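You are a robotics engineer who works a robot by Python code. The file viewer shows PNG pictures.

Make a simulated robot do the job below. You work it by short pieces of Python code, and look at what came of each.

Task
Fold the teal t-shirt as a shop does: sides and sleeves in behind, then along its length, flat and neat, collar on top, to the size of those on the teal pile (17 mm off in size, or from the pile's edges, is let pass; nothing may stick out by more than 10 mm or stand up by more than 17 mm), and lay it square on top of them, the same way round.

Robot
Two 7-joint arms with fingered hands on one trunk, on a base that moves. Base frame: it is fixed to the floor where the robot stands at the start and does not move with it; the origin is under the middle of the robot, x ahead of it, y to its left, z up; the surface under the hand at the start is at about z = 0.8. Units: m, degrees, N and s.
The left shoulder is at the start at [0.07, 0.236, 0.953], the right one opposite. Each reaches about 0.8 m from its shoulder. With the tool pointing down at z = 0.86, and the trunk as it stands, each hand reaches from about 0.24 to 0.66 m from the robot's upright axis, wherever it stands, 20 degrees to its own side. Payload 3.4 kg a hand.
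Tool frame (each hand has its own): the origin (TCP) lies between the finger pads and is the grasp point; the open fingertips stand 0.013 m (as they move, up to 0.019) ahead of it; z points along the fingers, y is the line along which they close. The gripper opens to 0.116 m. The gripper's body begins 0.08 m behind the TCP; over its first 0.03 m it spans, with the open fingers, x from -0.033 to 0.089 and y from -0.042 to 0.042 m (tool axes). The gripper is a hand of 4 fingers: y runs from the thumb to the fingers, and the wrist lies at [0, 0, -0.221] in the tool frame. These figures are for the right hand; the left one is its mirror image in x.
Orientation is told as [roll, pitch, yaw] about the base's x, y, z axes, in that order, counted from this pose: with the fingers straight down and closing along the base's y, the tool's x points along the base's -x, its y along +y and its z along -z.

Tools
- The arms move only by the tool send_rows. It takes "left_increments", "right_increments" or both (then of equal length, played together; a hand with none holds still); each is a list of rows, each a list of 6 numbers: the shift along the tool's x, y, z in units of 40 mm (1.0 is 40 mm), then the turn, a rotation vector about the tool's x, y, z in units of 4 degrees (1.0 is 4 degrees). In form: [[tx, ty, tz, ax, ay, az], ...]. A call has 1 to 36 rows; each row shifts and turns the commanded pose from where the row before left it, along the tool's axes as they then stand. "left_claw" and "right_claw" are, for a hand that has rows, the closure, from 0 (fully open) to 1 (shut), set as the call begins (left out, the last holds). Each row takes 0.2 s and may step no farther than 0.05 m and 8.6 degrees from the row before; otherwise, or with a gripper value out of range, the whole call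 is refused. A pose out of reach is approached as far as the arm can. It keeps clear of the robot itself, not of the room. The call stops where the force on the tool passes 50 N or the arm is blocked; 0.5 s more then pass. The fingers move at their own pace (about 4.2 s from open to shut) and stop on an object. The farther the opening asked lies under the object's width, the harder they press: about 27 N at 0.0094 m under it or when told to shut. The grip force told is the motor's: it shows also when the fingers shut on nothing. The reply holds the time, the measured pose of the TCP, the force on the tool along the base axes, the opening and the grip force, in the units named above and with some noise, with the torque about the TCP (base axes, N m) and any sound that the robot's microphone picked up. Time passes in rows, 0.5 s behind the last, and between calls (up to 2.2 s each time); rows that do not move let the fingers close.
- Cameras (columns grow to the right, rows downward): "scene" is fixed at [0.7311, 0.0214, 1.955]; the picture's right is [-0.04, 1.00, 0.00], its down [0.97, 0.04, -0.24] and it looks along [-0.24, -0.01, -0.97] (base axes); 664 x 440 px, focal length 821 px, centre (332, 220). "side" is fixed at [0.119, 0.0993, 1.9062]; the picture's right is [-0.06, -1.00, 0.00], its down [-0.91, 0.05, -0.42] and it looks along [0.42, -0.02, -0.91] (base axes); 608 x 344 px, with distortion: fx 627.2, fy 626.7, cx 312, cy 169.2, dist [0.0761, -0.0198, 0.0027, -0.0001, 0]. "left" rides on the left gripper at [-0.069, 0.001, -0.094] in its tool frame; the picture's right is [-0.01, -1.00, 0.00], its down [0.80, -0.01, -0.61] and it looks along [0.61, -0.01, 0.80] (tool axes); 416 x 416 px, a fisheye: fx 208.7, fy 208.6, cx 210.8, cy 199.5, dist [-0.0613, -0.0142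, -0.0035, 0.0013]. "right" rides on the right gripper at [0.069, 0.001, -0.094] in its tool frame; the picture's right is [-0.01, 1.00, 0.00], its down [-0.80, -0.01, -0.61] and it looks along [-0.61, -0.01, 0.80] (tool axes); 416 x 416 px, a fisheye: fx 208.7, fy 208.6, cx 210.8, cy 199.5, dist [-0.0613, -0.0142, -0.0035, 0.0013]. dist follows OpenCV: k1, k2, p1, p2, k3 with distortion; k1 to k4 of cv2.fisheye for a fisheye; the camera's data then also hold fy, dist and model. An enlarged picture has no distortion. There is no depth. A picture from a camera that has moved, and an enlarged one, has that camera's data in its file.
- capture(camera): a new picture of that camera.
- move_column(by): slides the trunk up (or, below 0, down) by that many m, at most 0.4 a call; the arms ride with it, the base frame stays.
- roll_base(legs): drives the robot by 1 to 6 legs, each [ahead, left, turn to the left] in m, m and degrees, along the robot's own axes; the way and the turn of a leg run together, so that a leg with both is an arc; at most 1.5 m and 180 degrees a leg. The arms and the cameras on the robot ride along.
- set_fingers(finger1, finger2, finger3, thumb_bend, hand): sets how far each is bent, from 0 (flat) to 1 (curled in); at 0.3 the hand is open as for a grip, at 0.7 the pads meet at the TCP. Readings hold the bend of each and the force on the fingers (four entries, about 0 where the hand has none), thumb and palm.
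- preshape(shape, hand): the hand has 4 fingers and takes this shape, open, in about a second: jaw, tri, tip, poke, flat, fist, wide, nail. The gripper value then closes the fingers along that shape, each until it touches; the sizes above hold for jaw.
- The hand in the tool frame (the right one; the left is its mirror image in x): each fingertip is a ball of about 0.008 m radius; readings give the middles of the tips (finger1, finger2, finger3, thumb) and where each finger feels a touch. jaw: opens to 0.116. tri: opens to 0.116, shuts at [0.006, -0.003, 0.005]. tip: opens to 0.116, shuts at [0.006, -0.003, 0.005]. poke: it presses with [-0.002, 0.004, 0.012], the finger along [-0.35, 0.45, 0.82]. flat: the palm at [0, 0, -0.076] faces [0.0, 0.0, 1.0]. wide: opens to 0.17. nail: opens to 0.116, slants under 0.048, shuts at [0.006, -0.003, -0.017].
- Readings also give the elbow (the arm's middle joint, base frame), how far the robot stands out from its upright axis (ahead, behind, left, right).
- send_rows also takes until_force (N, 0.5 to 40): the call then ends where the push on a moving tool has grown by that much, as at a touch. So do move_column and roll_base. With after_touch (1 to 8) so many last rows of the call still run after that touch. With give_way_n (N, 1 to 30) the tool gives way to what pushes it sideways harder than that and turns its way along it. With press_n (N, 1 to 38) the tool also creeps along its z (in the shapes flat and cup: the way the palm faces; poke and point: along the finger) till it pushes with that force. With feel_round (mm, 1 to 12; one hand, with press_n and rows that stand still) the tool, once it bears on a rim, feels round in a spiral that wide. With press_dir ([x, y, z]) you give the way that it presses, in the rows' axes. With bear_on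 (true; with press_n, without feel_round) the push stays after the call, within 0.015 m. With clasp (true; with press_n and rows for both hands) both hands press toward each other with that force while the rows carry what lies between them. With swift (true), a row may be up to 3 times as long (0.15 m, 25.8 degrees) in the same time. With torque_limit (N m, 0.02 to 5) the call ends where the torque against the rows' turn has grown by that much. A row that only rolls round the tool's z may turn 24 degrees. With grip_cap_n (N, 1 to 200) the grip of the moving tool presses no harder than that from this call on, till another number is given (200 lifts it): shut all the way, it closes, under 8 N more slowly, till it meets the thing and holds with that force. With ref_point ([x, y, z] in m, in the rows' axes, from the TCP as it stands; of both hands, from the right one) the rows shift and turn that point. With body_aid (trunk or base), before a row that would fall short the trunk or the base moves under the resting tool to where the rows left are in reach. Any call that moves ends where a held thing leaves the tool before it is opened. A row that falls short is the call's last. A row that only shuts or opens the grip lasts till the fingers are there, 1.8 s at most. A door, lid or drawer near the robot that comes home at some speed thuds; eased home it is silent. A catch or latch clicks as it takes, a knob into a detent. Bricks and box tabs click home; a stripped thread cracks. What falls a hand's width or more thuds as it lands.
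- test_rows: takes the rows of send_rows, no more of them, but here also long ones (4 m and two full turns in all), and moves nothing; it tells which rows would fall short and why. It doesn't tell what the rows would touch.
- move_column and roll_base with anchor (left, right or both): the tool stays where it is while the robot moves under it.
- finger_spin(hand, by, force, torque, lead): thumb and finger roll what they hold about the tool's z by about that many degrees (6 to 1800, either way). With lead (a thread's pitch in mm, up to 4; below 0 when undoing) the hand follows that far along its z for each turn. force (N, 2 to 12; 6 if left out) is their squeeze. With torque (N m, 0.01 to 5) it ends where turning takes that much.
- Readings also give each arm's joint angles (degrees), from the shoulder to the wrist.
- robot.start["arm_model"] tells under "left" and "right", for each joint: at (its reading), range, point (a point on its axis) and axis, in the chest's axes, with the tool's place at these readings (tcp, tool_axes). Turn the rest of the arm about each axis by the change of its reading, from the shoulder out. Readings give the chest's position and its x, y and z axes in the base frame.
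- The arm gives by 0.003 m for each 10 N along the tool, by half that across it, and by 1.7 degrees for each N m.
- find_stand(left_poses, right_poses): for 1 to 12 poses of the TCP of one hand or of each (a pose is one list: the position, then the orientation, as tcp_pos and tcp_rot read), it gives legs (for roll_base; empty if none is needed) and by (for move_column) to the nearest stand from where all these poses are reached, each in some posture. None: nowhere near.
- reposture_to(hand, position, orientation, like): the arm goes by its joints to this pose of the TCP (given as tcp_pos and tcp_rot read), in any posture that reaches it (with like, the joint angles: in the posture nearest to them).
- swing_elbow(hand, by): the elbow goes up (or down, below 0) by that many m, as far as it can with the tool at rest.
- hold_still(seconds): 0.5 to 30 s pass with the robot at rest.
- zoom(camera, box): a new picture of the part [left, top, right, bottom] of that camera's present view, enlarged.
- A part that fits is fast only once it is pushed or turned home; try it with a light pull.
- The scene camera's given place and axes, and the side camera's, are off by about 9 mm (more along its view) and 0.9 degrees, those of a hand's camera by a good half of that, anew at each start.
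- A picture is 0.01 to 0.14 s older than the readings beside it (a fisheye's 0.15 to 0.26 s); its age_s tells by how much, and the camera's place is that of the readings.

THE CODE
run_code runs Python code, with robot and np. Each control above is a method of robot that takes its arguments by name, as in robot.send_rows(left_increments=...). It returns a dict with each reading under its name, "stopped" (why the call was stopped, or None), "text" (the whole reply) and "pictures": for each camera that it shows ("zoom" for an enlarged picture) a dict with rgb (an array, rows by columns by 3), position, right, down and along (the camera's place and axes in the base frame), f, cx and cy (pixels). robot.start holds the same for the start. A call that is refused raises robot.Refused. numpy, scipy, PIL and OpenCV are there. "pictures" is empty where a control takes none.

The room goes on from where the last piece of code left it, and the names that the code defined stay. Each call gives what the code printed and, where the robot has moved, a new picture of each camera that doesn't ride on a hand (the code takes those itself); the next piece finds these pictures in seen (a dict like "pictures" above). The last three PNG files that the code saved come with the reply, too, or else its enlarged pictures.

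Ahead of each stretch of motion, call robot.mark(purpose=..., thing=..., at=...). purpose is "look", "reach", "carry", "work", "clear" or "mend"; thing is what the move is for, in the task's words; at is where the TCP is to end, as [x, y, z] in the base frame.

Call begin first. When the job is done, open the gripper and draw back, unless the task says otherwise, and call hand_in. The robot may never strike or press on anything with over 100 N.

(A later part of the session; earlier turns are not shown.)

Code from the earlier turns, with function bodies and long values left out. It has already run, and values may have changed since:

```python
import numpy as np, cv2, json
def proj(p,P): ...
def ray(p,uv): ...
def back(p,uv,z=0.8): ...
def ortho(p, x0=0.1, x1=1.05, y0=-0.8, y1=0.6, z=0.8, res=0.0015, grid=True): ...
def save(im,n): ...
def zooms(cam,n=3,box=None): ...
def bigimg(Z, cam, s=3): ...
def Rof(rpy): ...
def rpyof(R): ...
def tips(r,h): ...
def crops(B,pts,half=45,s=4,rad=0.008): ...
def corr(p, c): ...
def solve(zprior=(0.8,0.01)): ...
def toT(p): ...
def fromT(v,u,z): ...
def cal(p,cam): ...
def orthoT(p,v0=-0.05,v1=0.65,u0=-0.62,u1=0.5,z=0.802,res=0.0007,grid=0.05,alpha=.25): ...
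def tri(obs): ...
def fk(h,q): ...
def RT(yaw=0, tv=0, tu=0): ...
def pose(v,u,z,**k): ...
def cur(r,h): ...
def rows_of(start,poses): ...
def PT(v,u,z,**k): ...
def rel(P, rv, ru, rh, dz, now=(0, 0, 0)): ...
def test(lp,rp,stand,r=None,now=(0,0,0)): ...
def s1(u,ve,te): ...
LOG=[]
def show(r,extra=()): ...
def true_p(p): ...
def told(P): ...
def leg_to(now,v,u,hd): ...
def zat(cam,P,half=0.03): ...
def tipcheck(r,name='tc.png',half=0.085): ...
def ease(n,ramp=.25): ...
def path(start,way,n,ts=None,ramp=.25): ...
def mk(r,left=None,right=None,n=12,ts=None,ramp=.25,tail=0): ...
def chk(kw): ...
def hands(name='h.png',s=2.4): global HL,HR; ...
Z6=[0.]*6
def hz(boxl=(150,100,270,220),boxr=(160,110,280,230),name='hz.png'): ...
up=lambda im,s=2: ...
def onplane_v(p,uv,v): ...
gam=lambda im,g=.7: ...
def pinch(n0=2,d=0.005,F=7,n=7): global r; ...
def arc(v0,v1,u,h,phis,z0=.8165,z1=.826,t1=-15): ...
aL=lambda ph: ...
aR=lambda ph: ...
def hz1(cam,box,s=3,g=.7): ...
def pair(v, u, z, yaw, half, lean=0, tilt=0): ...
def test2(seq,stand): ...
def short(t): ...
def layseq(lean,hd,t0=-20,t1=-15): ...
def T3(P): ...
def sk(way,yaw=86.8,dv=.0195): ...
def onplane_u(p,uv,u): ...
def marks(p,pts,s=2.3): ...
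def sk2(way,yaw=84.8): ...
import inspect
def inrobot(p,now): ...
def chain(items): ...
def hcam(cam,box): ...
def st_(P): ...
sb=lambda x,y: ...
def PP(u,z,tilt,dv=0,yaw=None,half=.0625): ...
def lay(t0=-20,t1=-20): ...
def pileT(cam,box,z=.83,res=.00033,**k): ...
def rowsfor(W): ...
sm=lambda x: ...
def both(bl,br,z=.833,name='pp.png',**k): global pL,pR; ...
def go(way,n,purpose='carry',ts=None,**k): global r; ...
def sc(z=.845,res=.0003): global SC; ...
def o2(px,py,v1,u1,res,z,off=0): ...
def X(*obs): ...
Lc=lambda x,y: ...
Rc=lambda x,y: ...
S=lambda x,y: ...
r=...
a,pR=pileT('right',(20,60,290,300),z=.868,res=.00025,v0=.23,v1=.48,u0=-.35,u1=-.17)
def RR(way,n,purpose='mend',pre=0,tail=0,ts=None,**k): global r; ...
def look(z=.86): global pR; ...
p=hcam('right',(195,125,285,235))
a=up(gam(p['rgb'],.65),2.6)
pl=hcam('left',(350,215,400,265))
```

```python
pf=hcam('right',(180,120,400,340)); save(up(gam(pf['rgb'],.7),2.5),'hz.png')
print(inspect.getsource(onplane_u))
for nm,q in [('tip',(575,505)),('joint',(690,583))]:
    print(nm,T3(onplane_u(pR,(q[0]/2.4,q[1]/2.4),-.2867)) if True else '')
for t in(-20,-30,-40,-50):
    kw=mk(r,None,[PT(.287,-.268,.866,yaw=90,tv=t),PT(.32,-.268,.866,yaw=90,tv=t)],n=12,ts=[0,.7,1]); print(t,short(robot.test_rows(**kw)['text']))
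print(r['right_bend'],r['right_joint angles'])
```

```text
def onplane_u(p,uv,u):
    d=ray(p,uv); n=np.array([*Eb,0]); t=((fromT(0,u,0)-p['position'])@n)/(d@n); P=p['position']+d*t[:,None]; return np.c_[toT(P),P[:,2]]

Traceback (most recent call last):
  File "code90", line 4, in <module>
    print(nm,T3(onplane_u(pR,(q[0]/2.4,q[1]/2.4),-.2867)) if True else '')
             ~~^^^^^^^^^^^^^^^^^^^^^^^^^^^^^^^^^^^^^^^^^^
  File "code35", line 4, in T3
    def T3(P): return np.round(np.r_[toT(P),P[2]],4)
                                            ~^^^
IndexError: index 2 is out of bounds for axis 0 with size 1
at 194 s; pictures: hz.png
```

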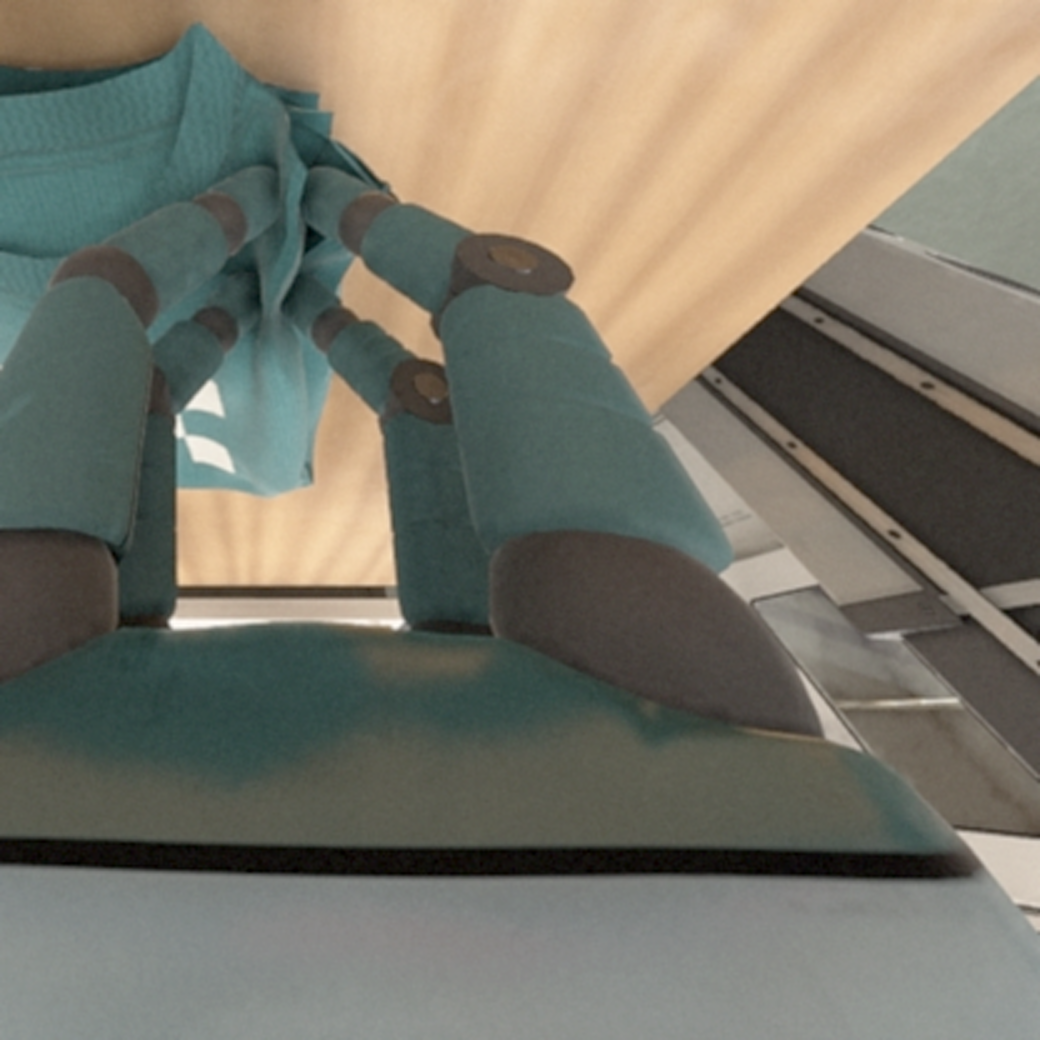

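```python
for nm,q in [('tip',(333,200)),('joint',(372,225)),('knuckle',(480,295))]:
    print(nm,np.round(onplane_u(pf,(q[0]/2.5,q[1]/2.5),-.2867),4))
for t in(-20,-30,-40,-50):
    kw=mk(r,None,[PT(.287,-.268,.866,yaw=90,tv=t),PT(.32,-.268,.866,yaw=90,tv=t)],n=14,ts=[0,.7,1]); print(t,short(robot.test_rows(**kw)['text']))
print(r['right_bend'],r['right_joint angles'])
```

```text
tip [[ 0.2738 -0.2867  0.869 ]]
joint [[ 0.2665 -0.2867  0.8818]]
knuckle [[ 0.2527 -0.2867  0.9063]]
-20 OK
-30 OK
-40 OK
-50 OK
[0.68, 0.7, 0.67, 0.7] [81.3, 31.6, -105.7, 105.4, 77.0, -72.5, -117.3]
at 194 s; pictures: scene, side
```

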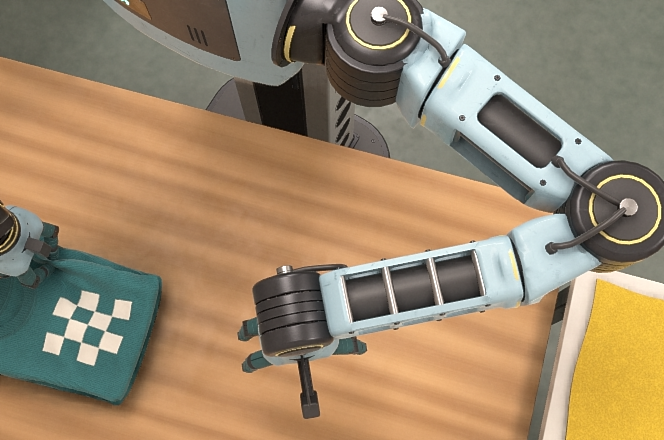

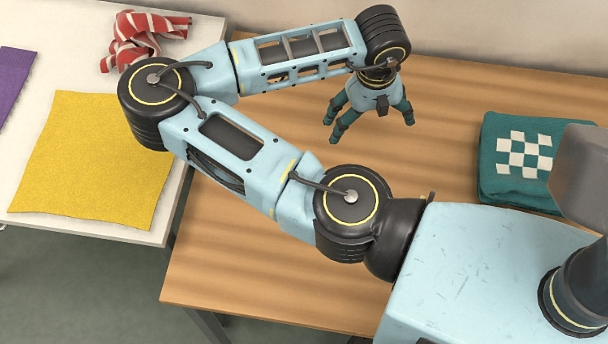

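```python
def RR(way,n,purpose='mend',pre=0,tail=0,ts=None,**k):
    global r
    W=[PT(w[0],w[1],w[2],yaw=90,tv=w[3],tu=w[4] if len(w)>4 else 0) for w in way]
    kw=mk(r,None,W,n=n,ts=ts,tail=tail); kw={a:[Z6]*pre+b for a,b in kw.items()}
    if chk(kw):
        robot.mark(purpose=purpose,thing='teal t-shirt',at=[float(x) for x in W[-1][0]])
        r=robot.send_rows(**kw,**k); LOG.append(r)
        print(r['t'],r['stopped'],T3(true_p(r['right_tcp_pos'])),r['right_contact_force'],r['right_width'],[T3(x) for x in true_p(tips(r,'right'))])
def look(z=.86):
    global pR
    pR=hcam('right',(150,100,300,250)); a=up(gam(pR['rgb'],.7),2.4)
    s=cal(robot.zoom(camera='scene',box=[0,210,110,300])['pictures']['zoom'],'scene')
    b=gam(orthoT(s,v0=.225,v1=.345,u0=-.32,u1=-.2,z=z,res=.00012,grid=.01),.75)
    o=np.zeros((1000,2000,3),np.uint8); o[:a.shape[0],:a.shape[1]]=a[:1000,:1000]; o[:b.shape[0],1000:1000+b.shape[1]]=b[:1000,:1000]; save(o,'hz.png')
RR([(.290,-.2665,.872,0,14),(.297,-.2655,.8725,0,18)],7,ts=[0,.6,1])
look()
```

```text
right_increments 7 max step 0.0033918378165739504 deg 4.7348146288778805
every row is in reach
195.4 None [ 0.2967 -0.2658  0.8726] [-1.7, 1.2, 1.8] 0.0 [array([ 0.2864, -0.2857,  0.8727]), array([ 0.2913, -0.25  ,  0.8614]), array([ 0.3079, -0.2501,  0.8606]), array([ 0.3021, -0.2852,  0.8728])]
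at 196 s; pictures: scene, side, hz.png
```

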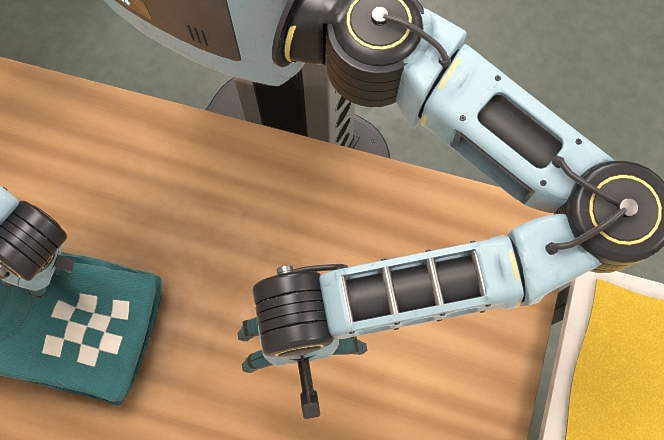

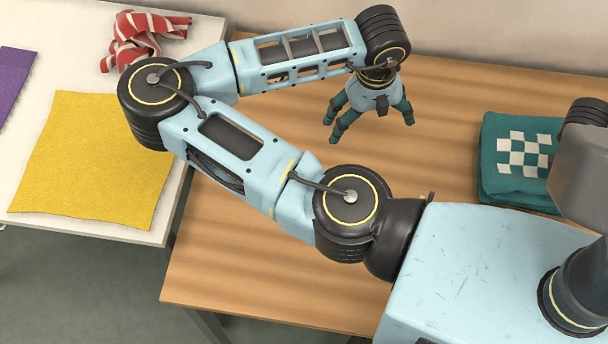

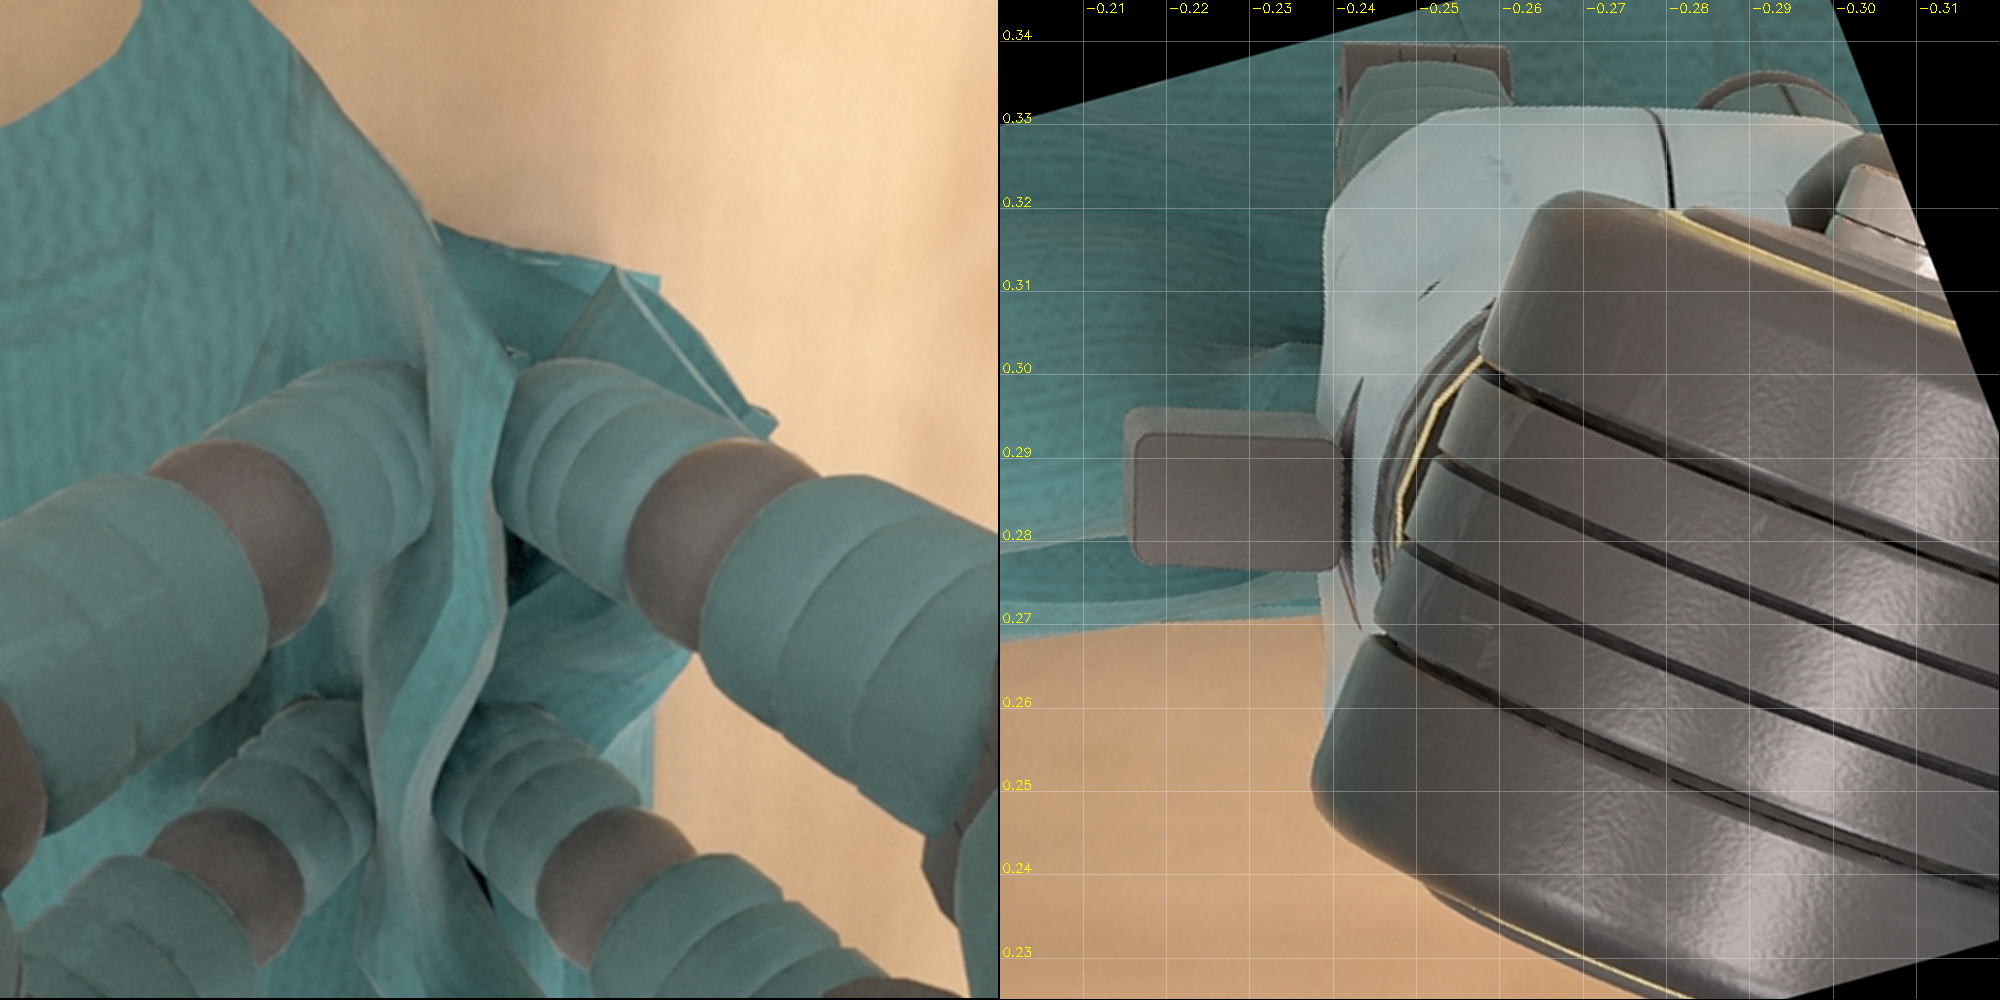

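```python
p=hcam('right',(205,125,290,225)); a=up(gam(p['rgb'],.6),2.4)
pl=hcam('left',(352,220,392,260)); b=up(gam(pl['rgb'],.7),2.4)
save(np.hstack([a,b]),'hz.png')
for nm,q in [('flap corner',(615,268)),('end outer',(775,420)),('apex mid',(692,655)),('apex at tip',(600,760)),('valley',(510,602)),('pile corner',(660,277))]:
    print(nm,[T3(back(pR,[(q[0]/2.4,q[1]/2.4)],z)[0]) for z in(.83,.845,.86,.87)])
print(T3(p['position']))
```

```text
flap corner [array([ 0.2757, -0.2993,  0.83  ]), array([ 0.2782, -0.2992,  0.845 ]), array([ 0.2806, -0.2992,  0.86  ]), array([ 0.2823, -0.2992,  0.87  ])]
end outer [array([ 0.2556, -0.2818,  0.83  ]), array([ 0.2602, -0.2836,  0.845 ]), array([ 0.2647, -0.2854,  0.86  ]), array([ 0.2678, -0.2866,  0.87  ])]
apex mid [array([ 0.2634, -0.2521,  0.83  ]), array([ 0.2671, -0.257 ,  0.845 ]), array([ 0.2709, -0.2619,  0.86  ]), array([ 0.2734, -0.2652,  0.87  ])]
apex at tip [array([ 0.2745, -0.2375,  0.83  ]), array([ 0.2771, -0.2439,  0.845 ]), array([ 0.2797, -0.2503,  0.86  ]), array([ 0.2814, -0.2546,  0.87  ])]
valley [array([ 0.287 , -0.2593,  0.83  ]), array([ 0.2882, -0.2635,  0.845 ]), array([ 0.2895, -0.2676,  0.86  ]), array([ 0.2904, -0.2704,  0.87  ])]
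pile corner [array([ 0.2705, -0.2982,  0.83  ]), array([ 0.2735, -0.2983,  0.845 ]), array([ 0.2765, -0.2984,  0.86  ]), array([ 0.2785, -0.2984,  0.87  ])]
[ 0.2992 -0.2992  0.9738]
at 197 s; pictures: hz.png
```

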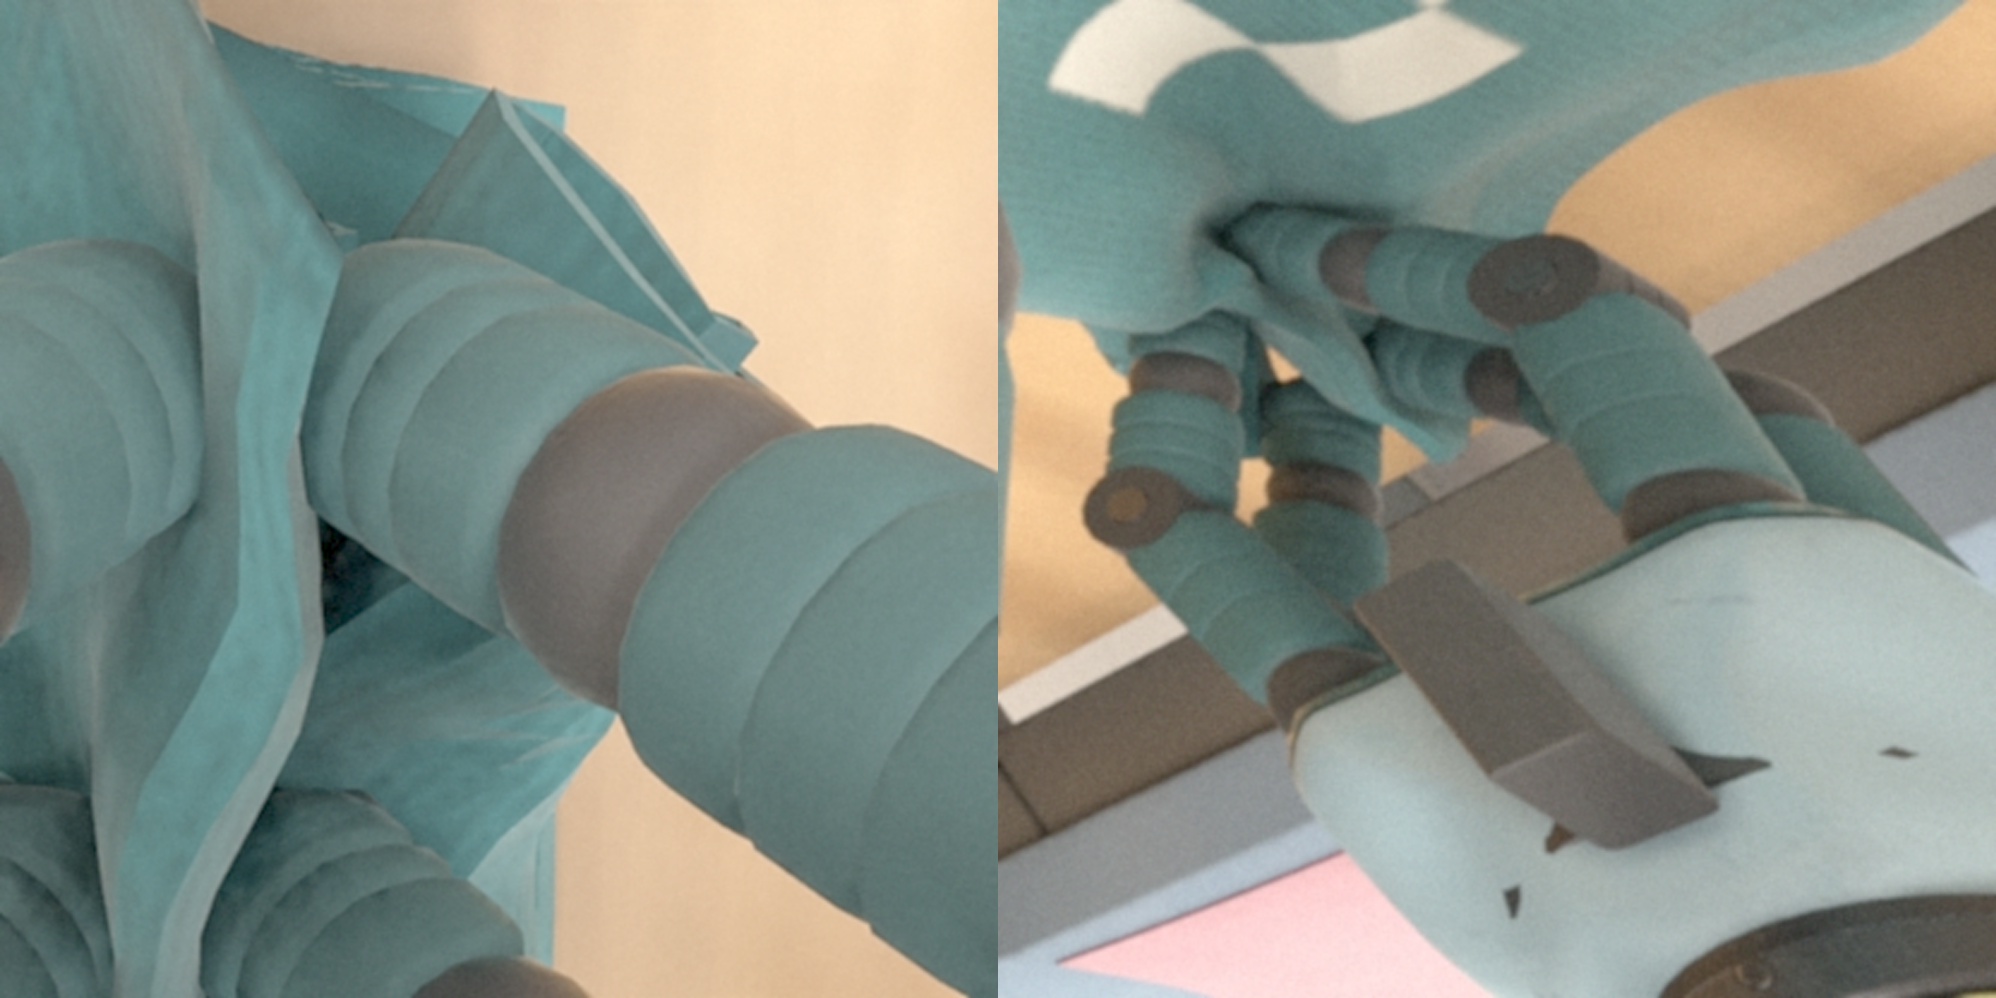

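```python
RR([(.297,-.2665,.881,3,10),(.289,-.268,.880,14,0)],8,ts=[0,.45,1])
look()
for z in(.845,.86): print([T3(x) for x in back(pR,[(700/2.4,400/2.4)],z)])
```

```text
right_increments 8 max step 0.003412604064326792 deg 4.405590229034436
every row is in reach
198.6 None [ 0.2898 -0.2682  0.8797] [-0.5, 0.8, -0.3] 0.0 [array([ 0.2785, -0.2874,  0.8764]), array([ 0.2811, -0.2495,  0.8759]), array([ 0.2975, -0.2494,  0.8702]), array([ 0.2938, -0.2869,  0.8728])]
[array([ 0.2492, -0.2742,  0.845 ])]
[array([ 0.2573, -0.2813,  0.86  ])]
at 199 s; pictures: scene, side, hz.png
```

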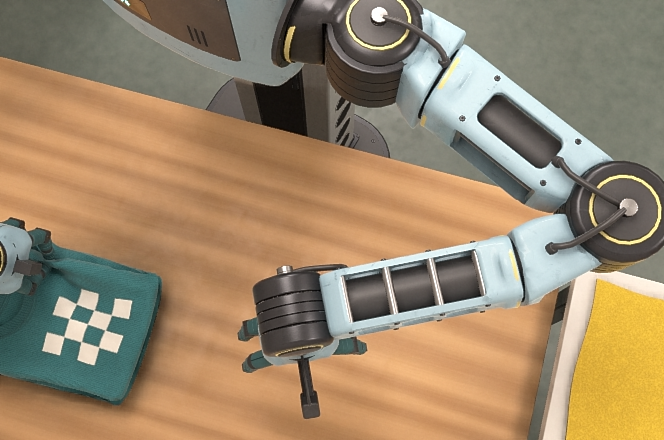

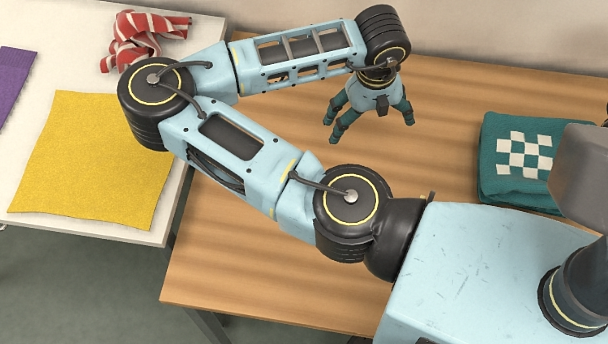

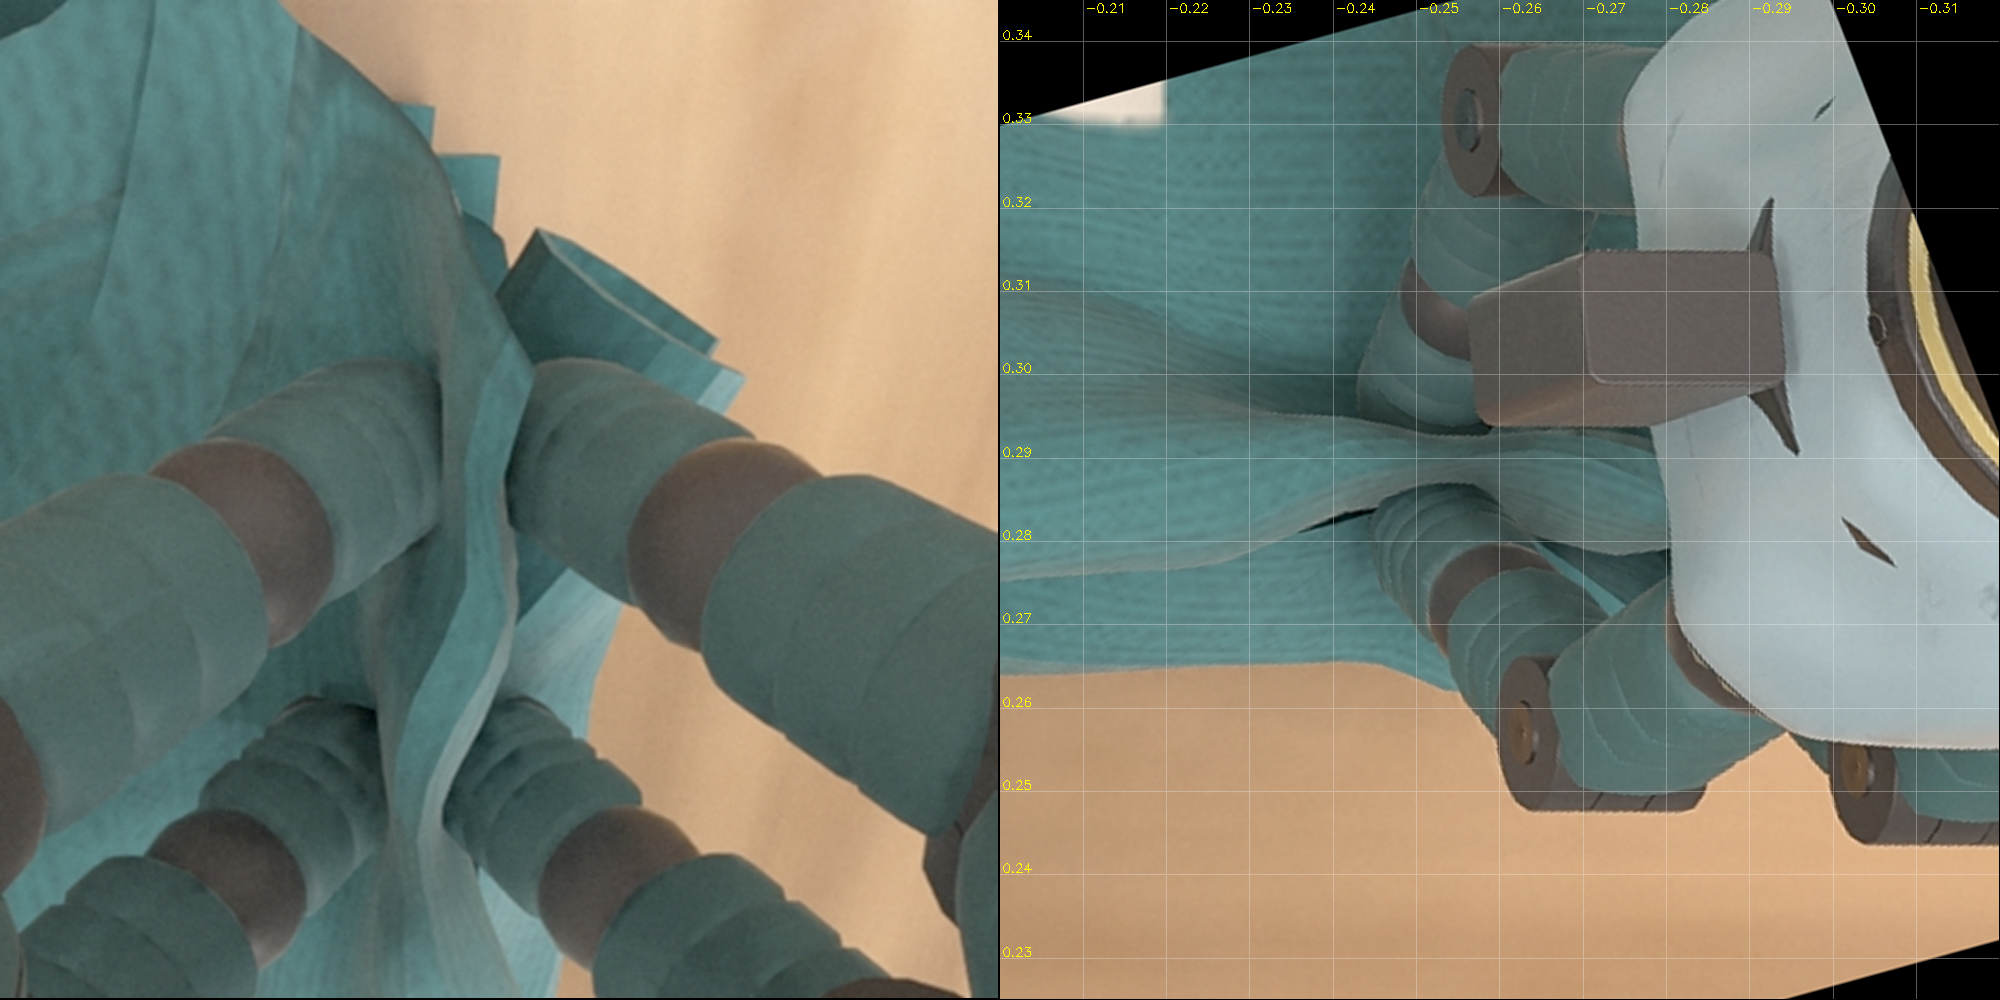

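```python
p=hcam('right',(200,125,275,200)); a=up(gam(p['rgb'],.6),2.4)
p2=hcam('right',(190,185,260,255)); b=up(gam(p2['rgb'],.6),2.4)
save(np.hstack([a,b]),'hz.png')
s=zat('scene',fromT(.282,-.255,.87),.028); pl=hcam('left',(352,220,392,260))
o=np.zeros((1000,2200,3),np.uint8); a=up(gam(s['rgb'],.6),2.2)[:1000,130:1330]; b=up(gam(pl['rgb'],.7),2.4)[:1000,:1000]; o[:a.shape[0],:a.shape[1]]=a; o[:b.shape[0],1200:1200+b.shape[1]]=b
save(o,'z.png')
```

```text
at 199 s; pictures: hz.png
```

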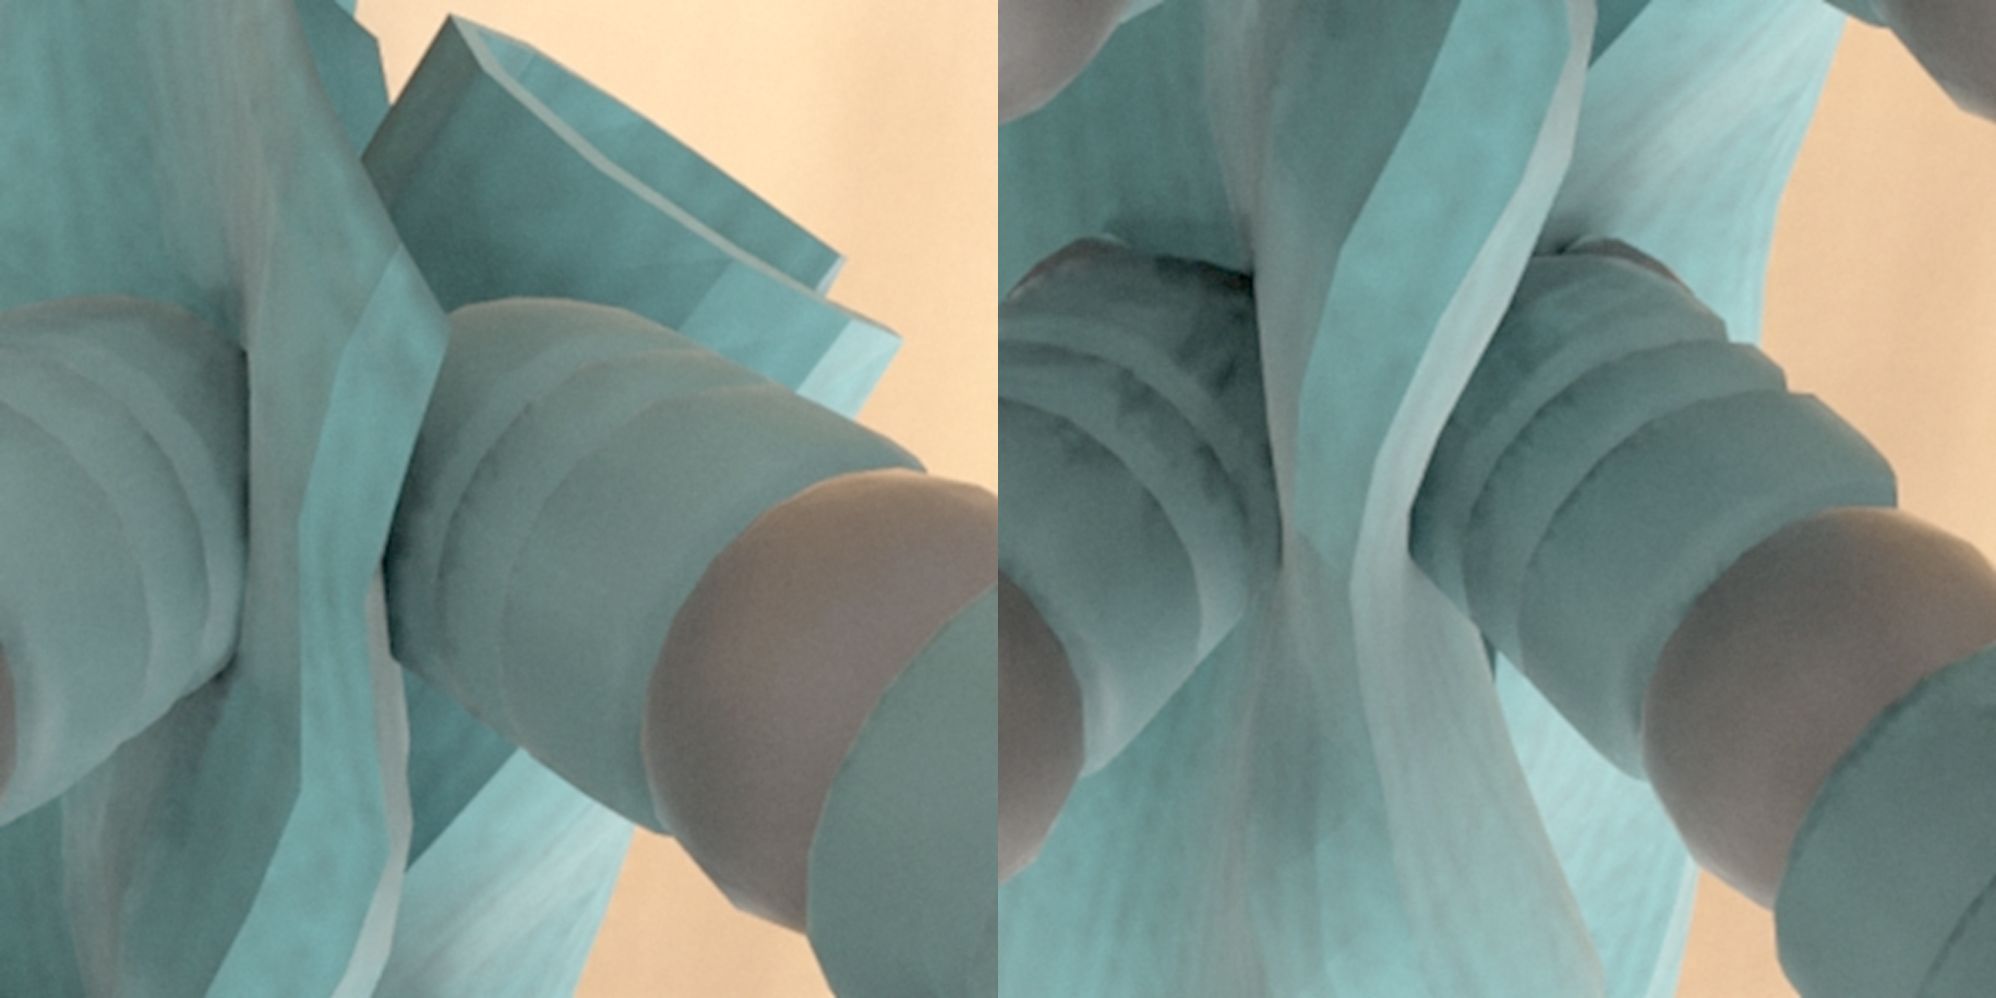

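```python
RR([(.301,-.267,.876,12,5),(.3125,-.266,.8695,10,10)],8)
look()
```

```text
right_increments 8 max step 0.003990299033340689 deg 1.6880522017852808
every row is in reach
200.9 None [ 0.312  -0.2659  0.8701] [-3.1, 0.7, 2.6] 0.0 [array([ 0.3012, -0.2855,  0.8693]), array([ 0.3033, -0.2482,  0.8627]), array([ 0.3201, -0.2486,  0.8581]), array([ 0.3166, -0.2853,  0.8666])]
at 201 s; pictures: scene, side, hz.png
```

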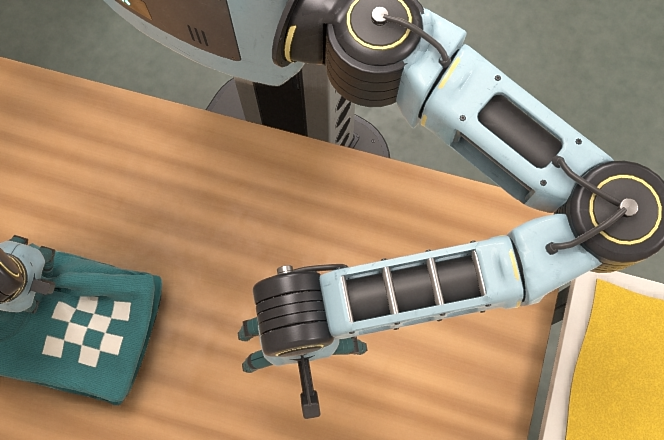

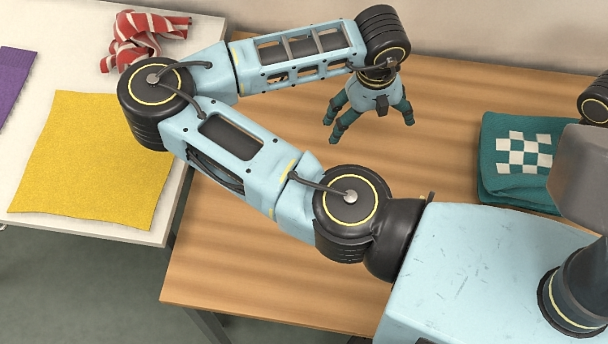

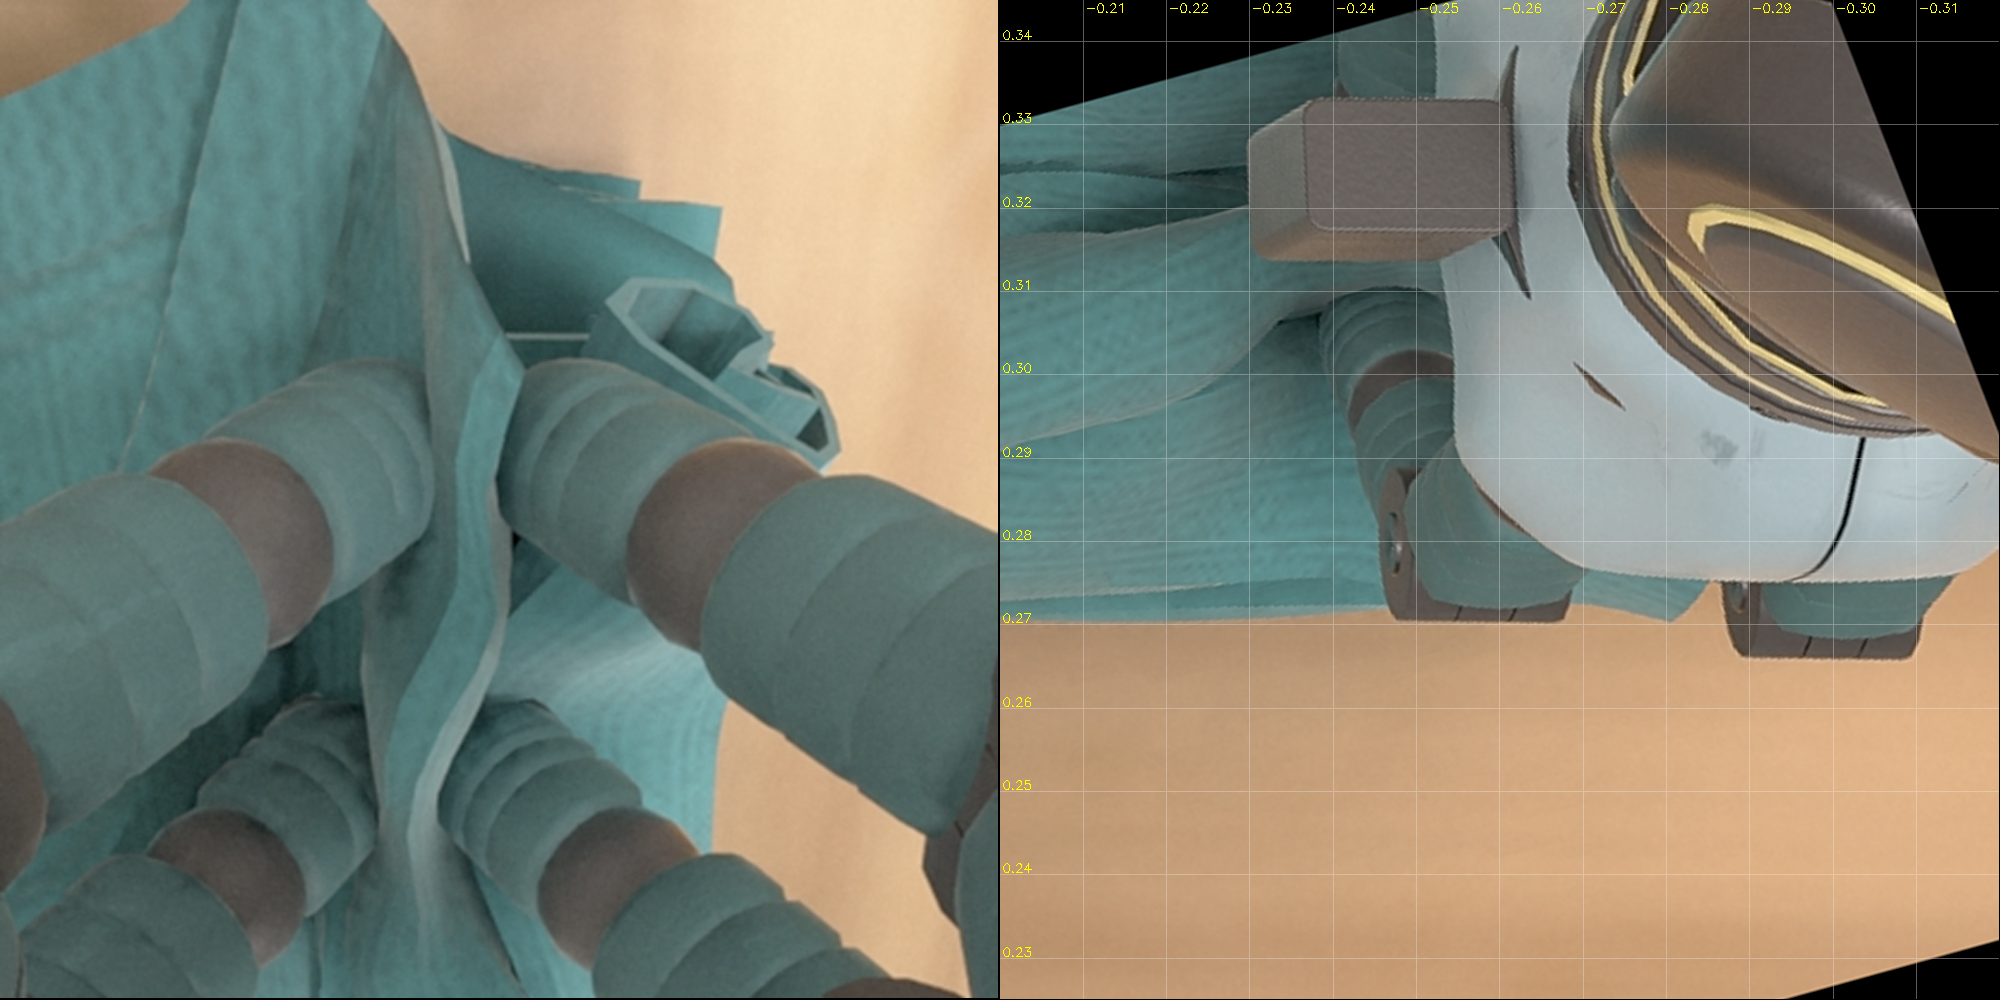

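```python
RR([(.3135,-.266,.873,2,8)],3)
r=robot.set_fingers(finger1=.78,thumb_bend=.78,finger3=.6,hand='right'); LOG.append(r)
print(r['stopped'],r['right_bend'],r['right_finger forces'],r['right_contact_force'],r['right_grasp_force'],[T3(x) for x in true_p(tips(r,'right'))])
look()
```

```text
right_increments 3 max step 0.0013133144918407553 deg 3.401558497765217
every row is in reach
205.0 None [ 0.3138 -0.2657  0.8717] [-1.2, 0.1, 2.1] 0.0 [array([ 0.3034, -0.2855,  0.8688]), array([ 0.3076, -0.247 ,  0.8629]), array([ 0.3239, -0.2473,  0.8619]), array([ 0.3191, -0.285 ,  0.8684])]
None [0.7, 0.86, 0.53, 0.69] [0.0, 0.0, 0.1, 0.0, 0.1, 0.0] [-1.2, 0.2, 0.5] 0.1 [array([ 0.3052, -0.2851,  0.8703]), array([ 0.335 , -0.2454,  0.8794]), array([ 0.3465, -0.2477,  0.8622]), array([ 0.3232, -0.2856,  0.8698])]
at 206 s; pictures: scene, side, hz.png
```

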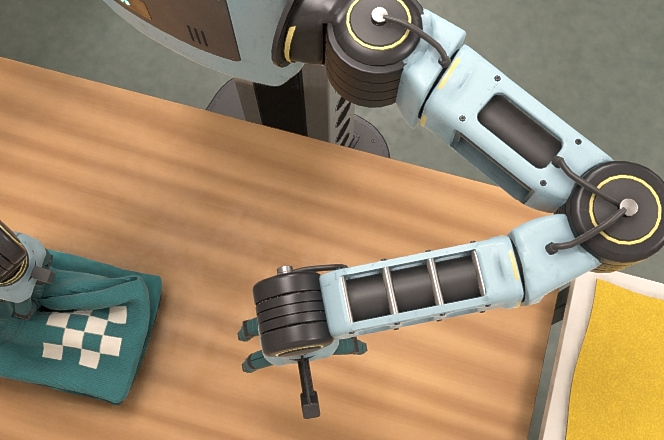

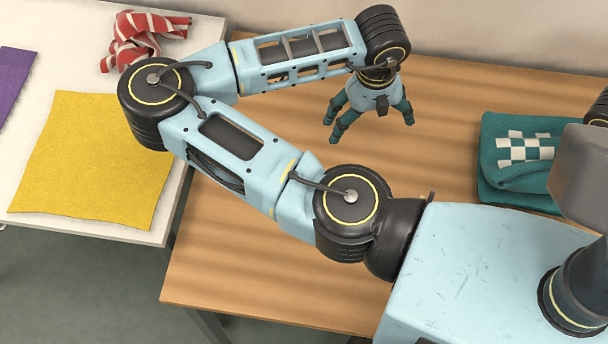

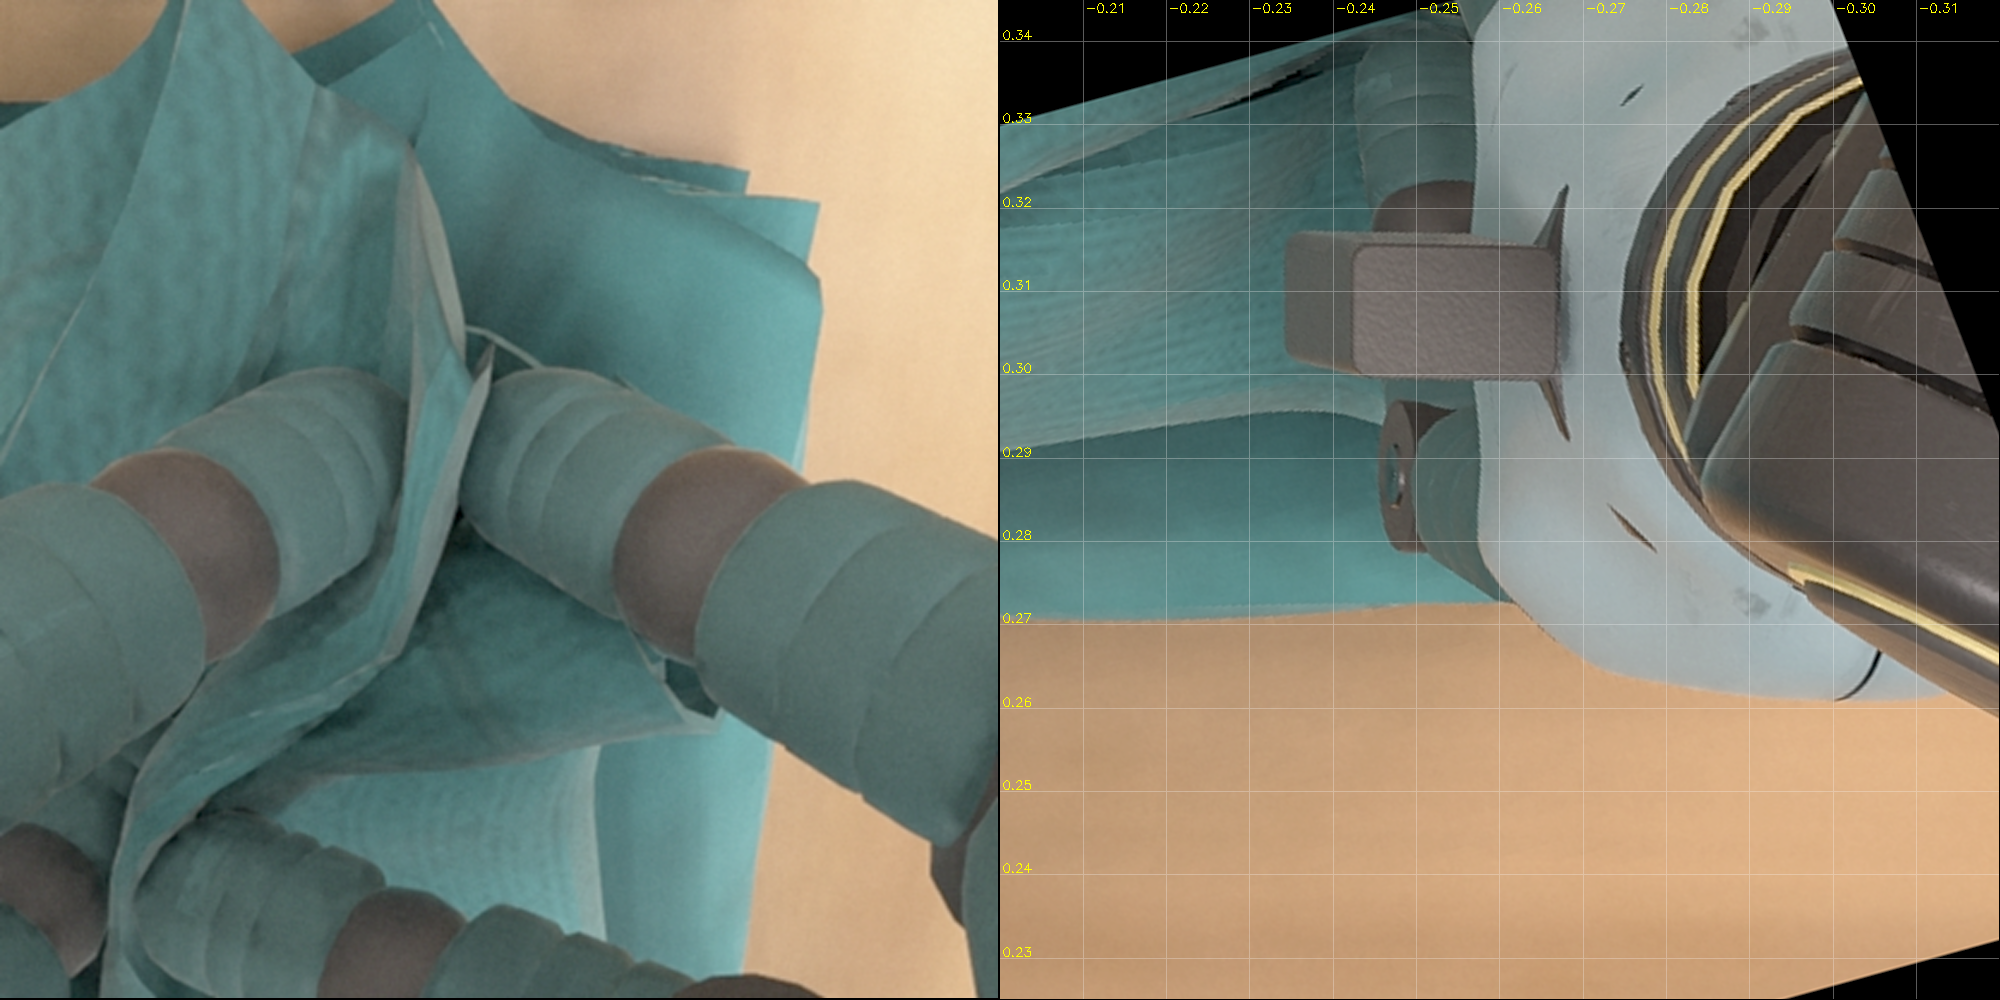

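```python
hands()
save(sc(.862),'z.png')
p=hcam('right',(110,110,300,300)); a=up(gam(p['rgb'],.6),2.4)
pl=hcam('left',(335,195,400,260)); b=up(gam(pl['rgb'],.7),2.4)
save(np.hstack([a,b]),'hz.png')
print(r['text'])
```

```text
t: 206.2
left_tcp_pos: [0.6331, -0.014, 0.9899]
left_tcp_rot: [0.1, -0.1, 12.3]
left_contact_force: [0.2, -0.3, 0.3]
left_mean force: [0.45, -0.48, 0.55]
left_wrist_torque: [0.05, 0.02, -0.02]
left_width: 0.1151
left_grasp_force: 0.0
left_shape: jaw
left_bend: [0.3, 0.3, 0.3, 0.31]
left_finger forces: [0.1, 0.0, 0.1, 0.1, 0.0, 0.1]
left_fingertips: [[-0.0193, 0.0659, 0.0049], [0.0194, 0.0655, 0.005], [0.0197, -0.0657, 0.0046], [-0.0186, -0.0667, 0.0053]]
left_joint angles: [92.3, 87.4, -96.7, 136.3, -93.3, 86.9, -1.6]
left_elbow: [0.529, 0.273, 1.231]
right_tcp_pos: [0.5516, -0.3907, 0.8713]
right_tcp_rot: [2.0, 8.1, 77.2]
right_contact_force: [-1.2, 0.2, 0.5]
right_mean force: [-1.21, 0.36, 0.91]
right_wrist_torque: [-0.01, -0.18, 0.03]
right_width: 0.0026
right_grasp_force: 0.1
right_shape: fingers
right_bend: [0.7, 0.86, 0.53, 0.69]
right_finger forces: [0.0, 0.0, 0.1, 0.0, 0.1, 0.0]
right_fingertips: [[0.019, 0.0087, 0.004], [-0.019, -0.0206, -0.0116], [-0.0192, -0.0327, 0.0053], [0.0194, -0.0093, 0.004]]
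right_joint angles: [82.4, 21.8, -106.0, 94.7, 78.6, -80.0, -118.3]
right_elbow: [0.351, -0.557, 1.189]
trunk travel left (down, up): [-0.739, 0.201]
robot x, y, heading: [0.198, -0.1274, -27.1]
stands out: [0.49, 0.26, 0.57, 0.38]
chest position: [0.2017, -0.1286, 1.2323]
chest axes: [[0.8898, -0.4563, -0.0023], [0.4563, 0.8898, -0.0011], [0.0025, -0.0001, 1.0]]
at 206 s; pictures: h.png, z.png, hz.png
```

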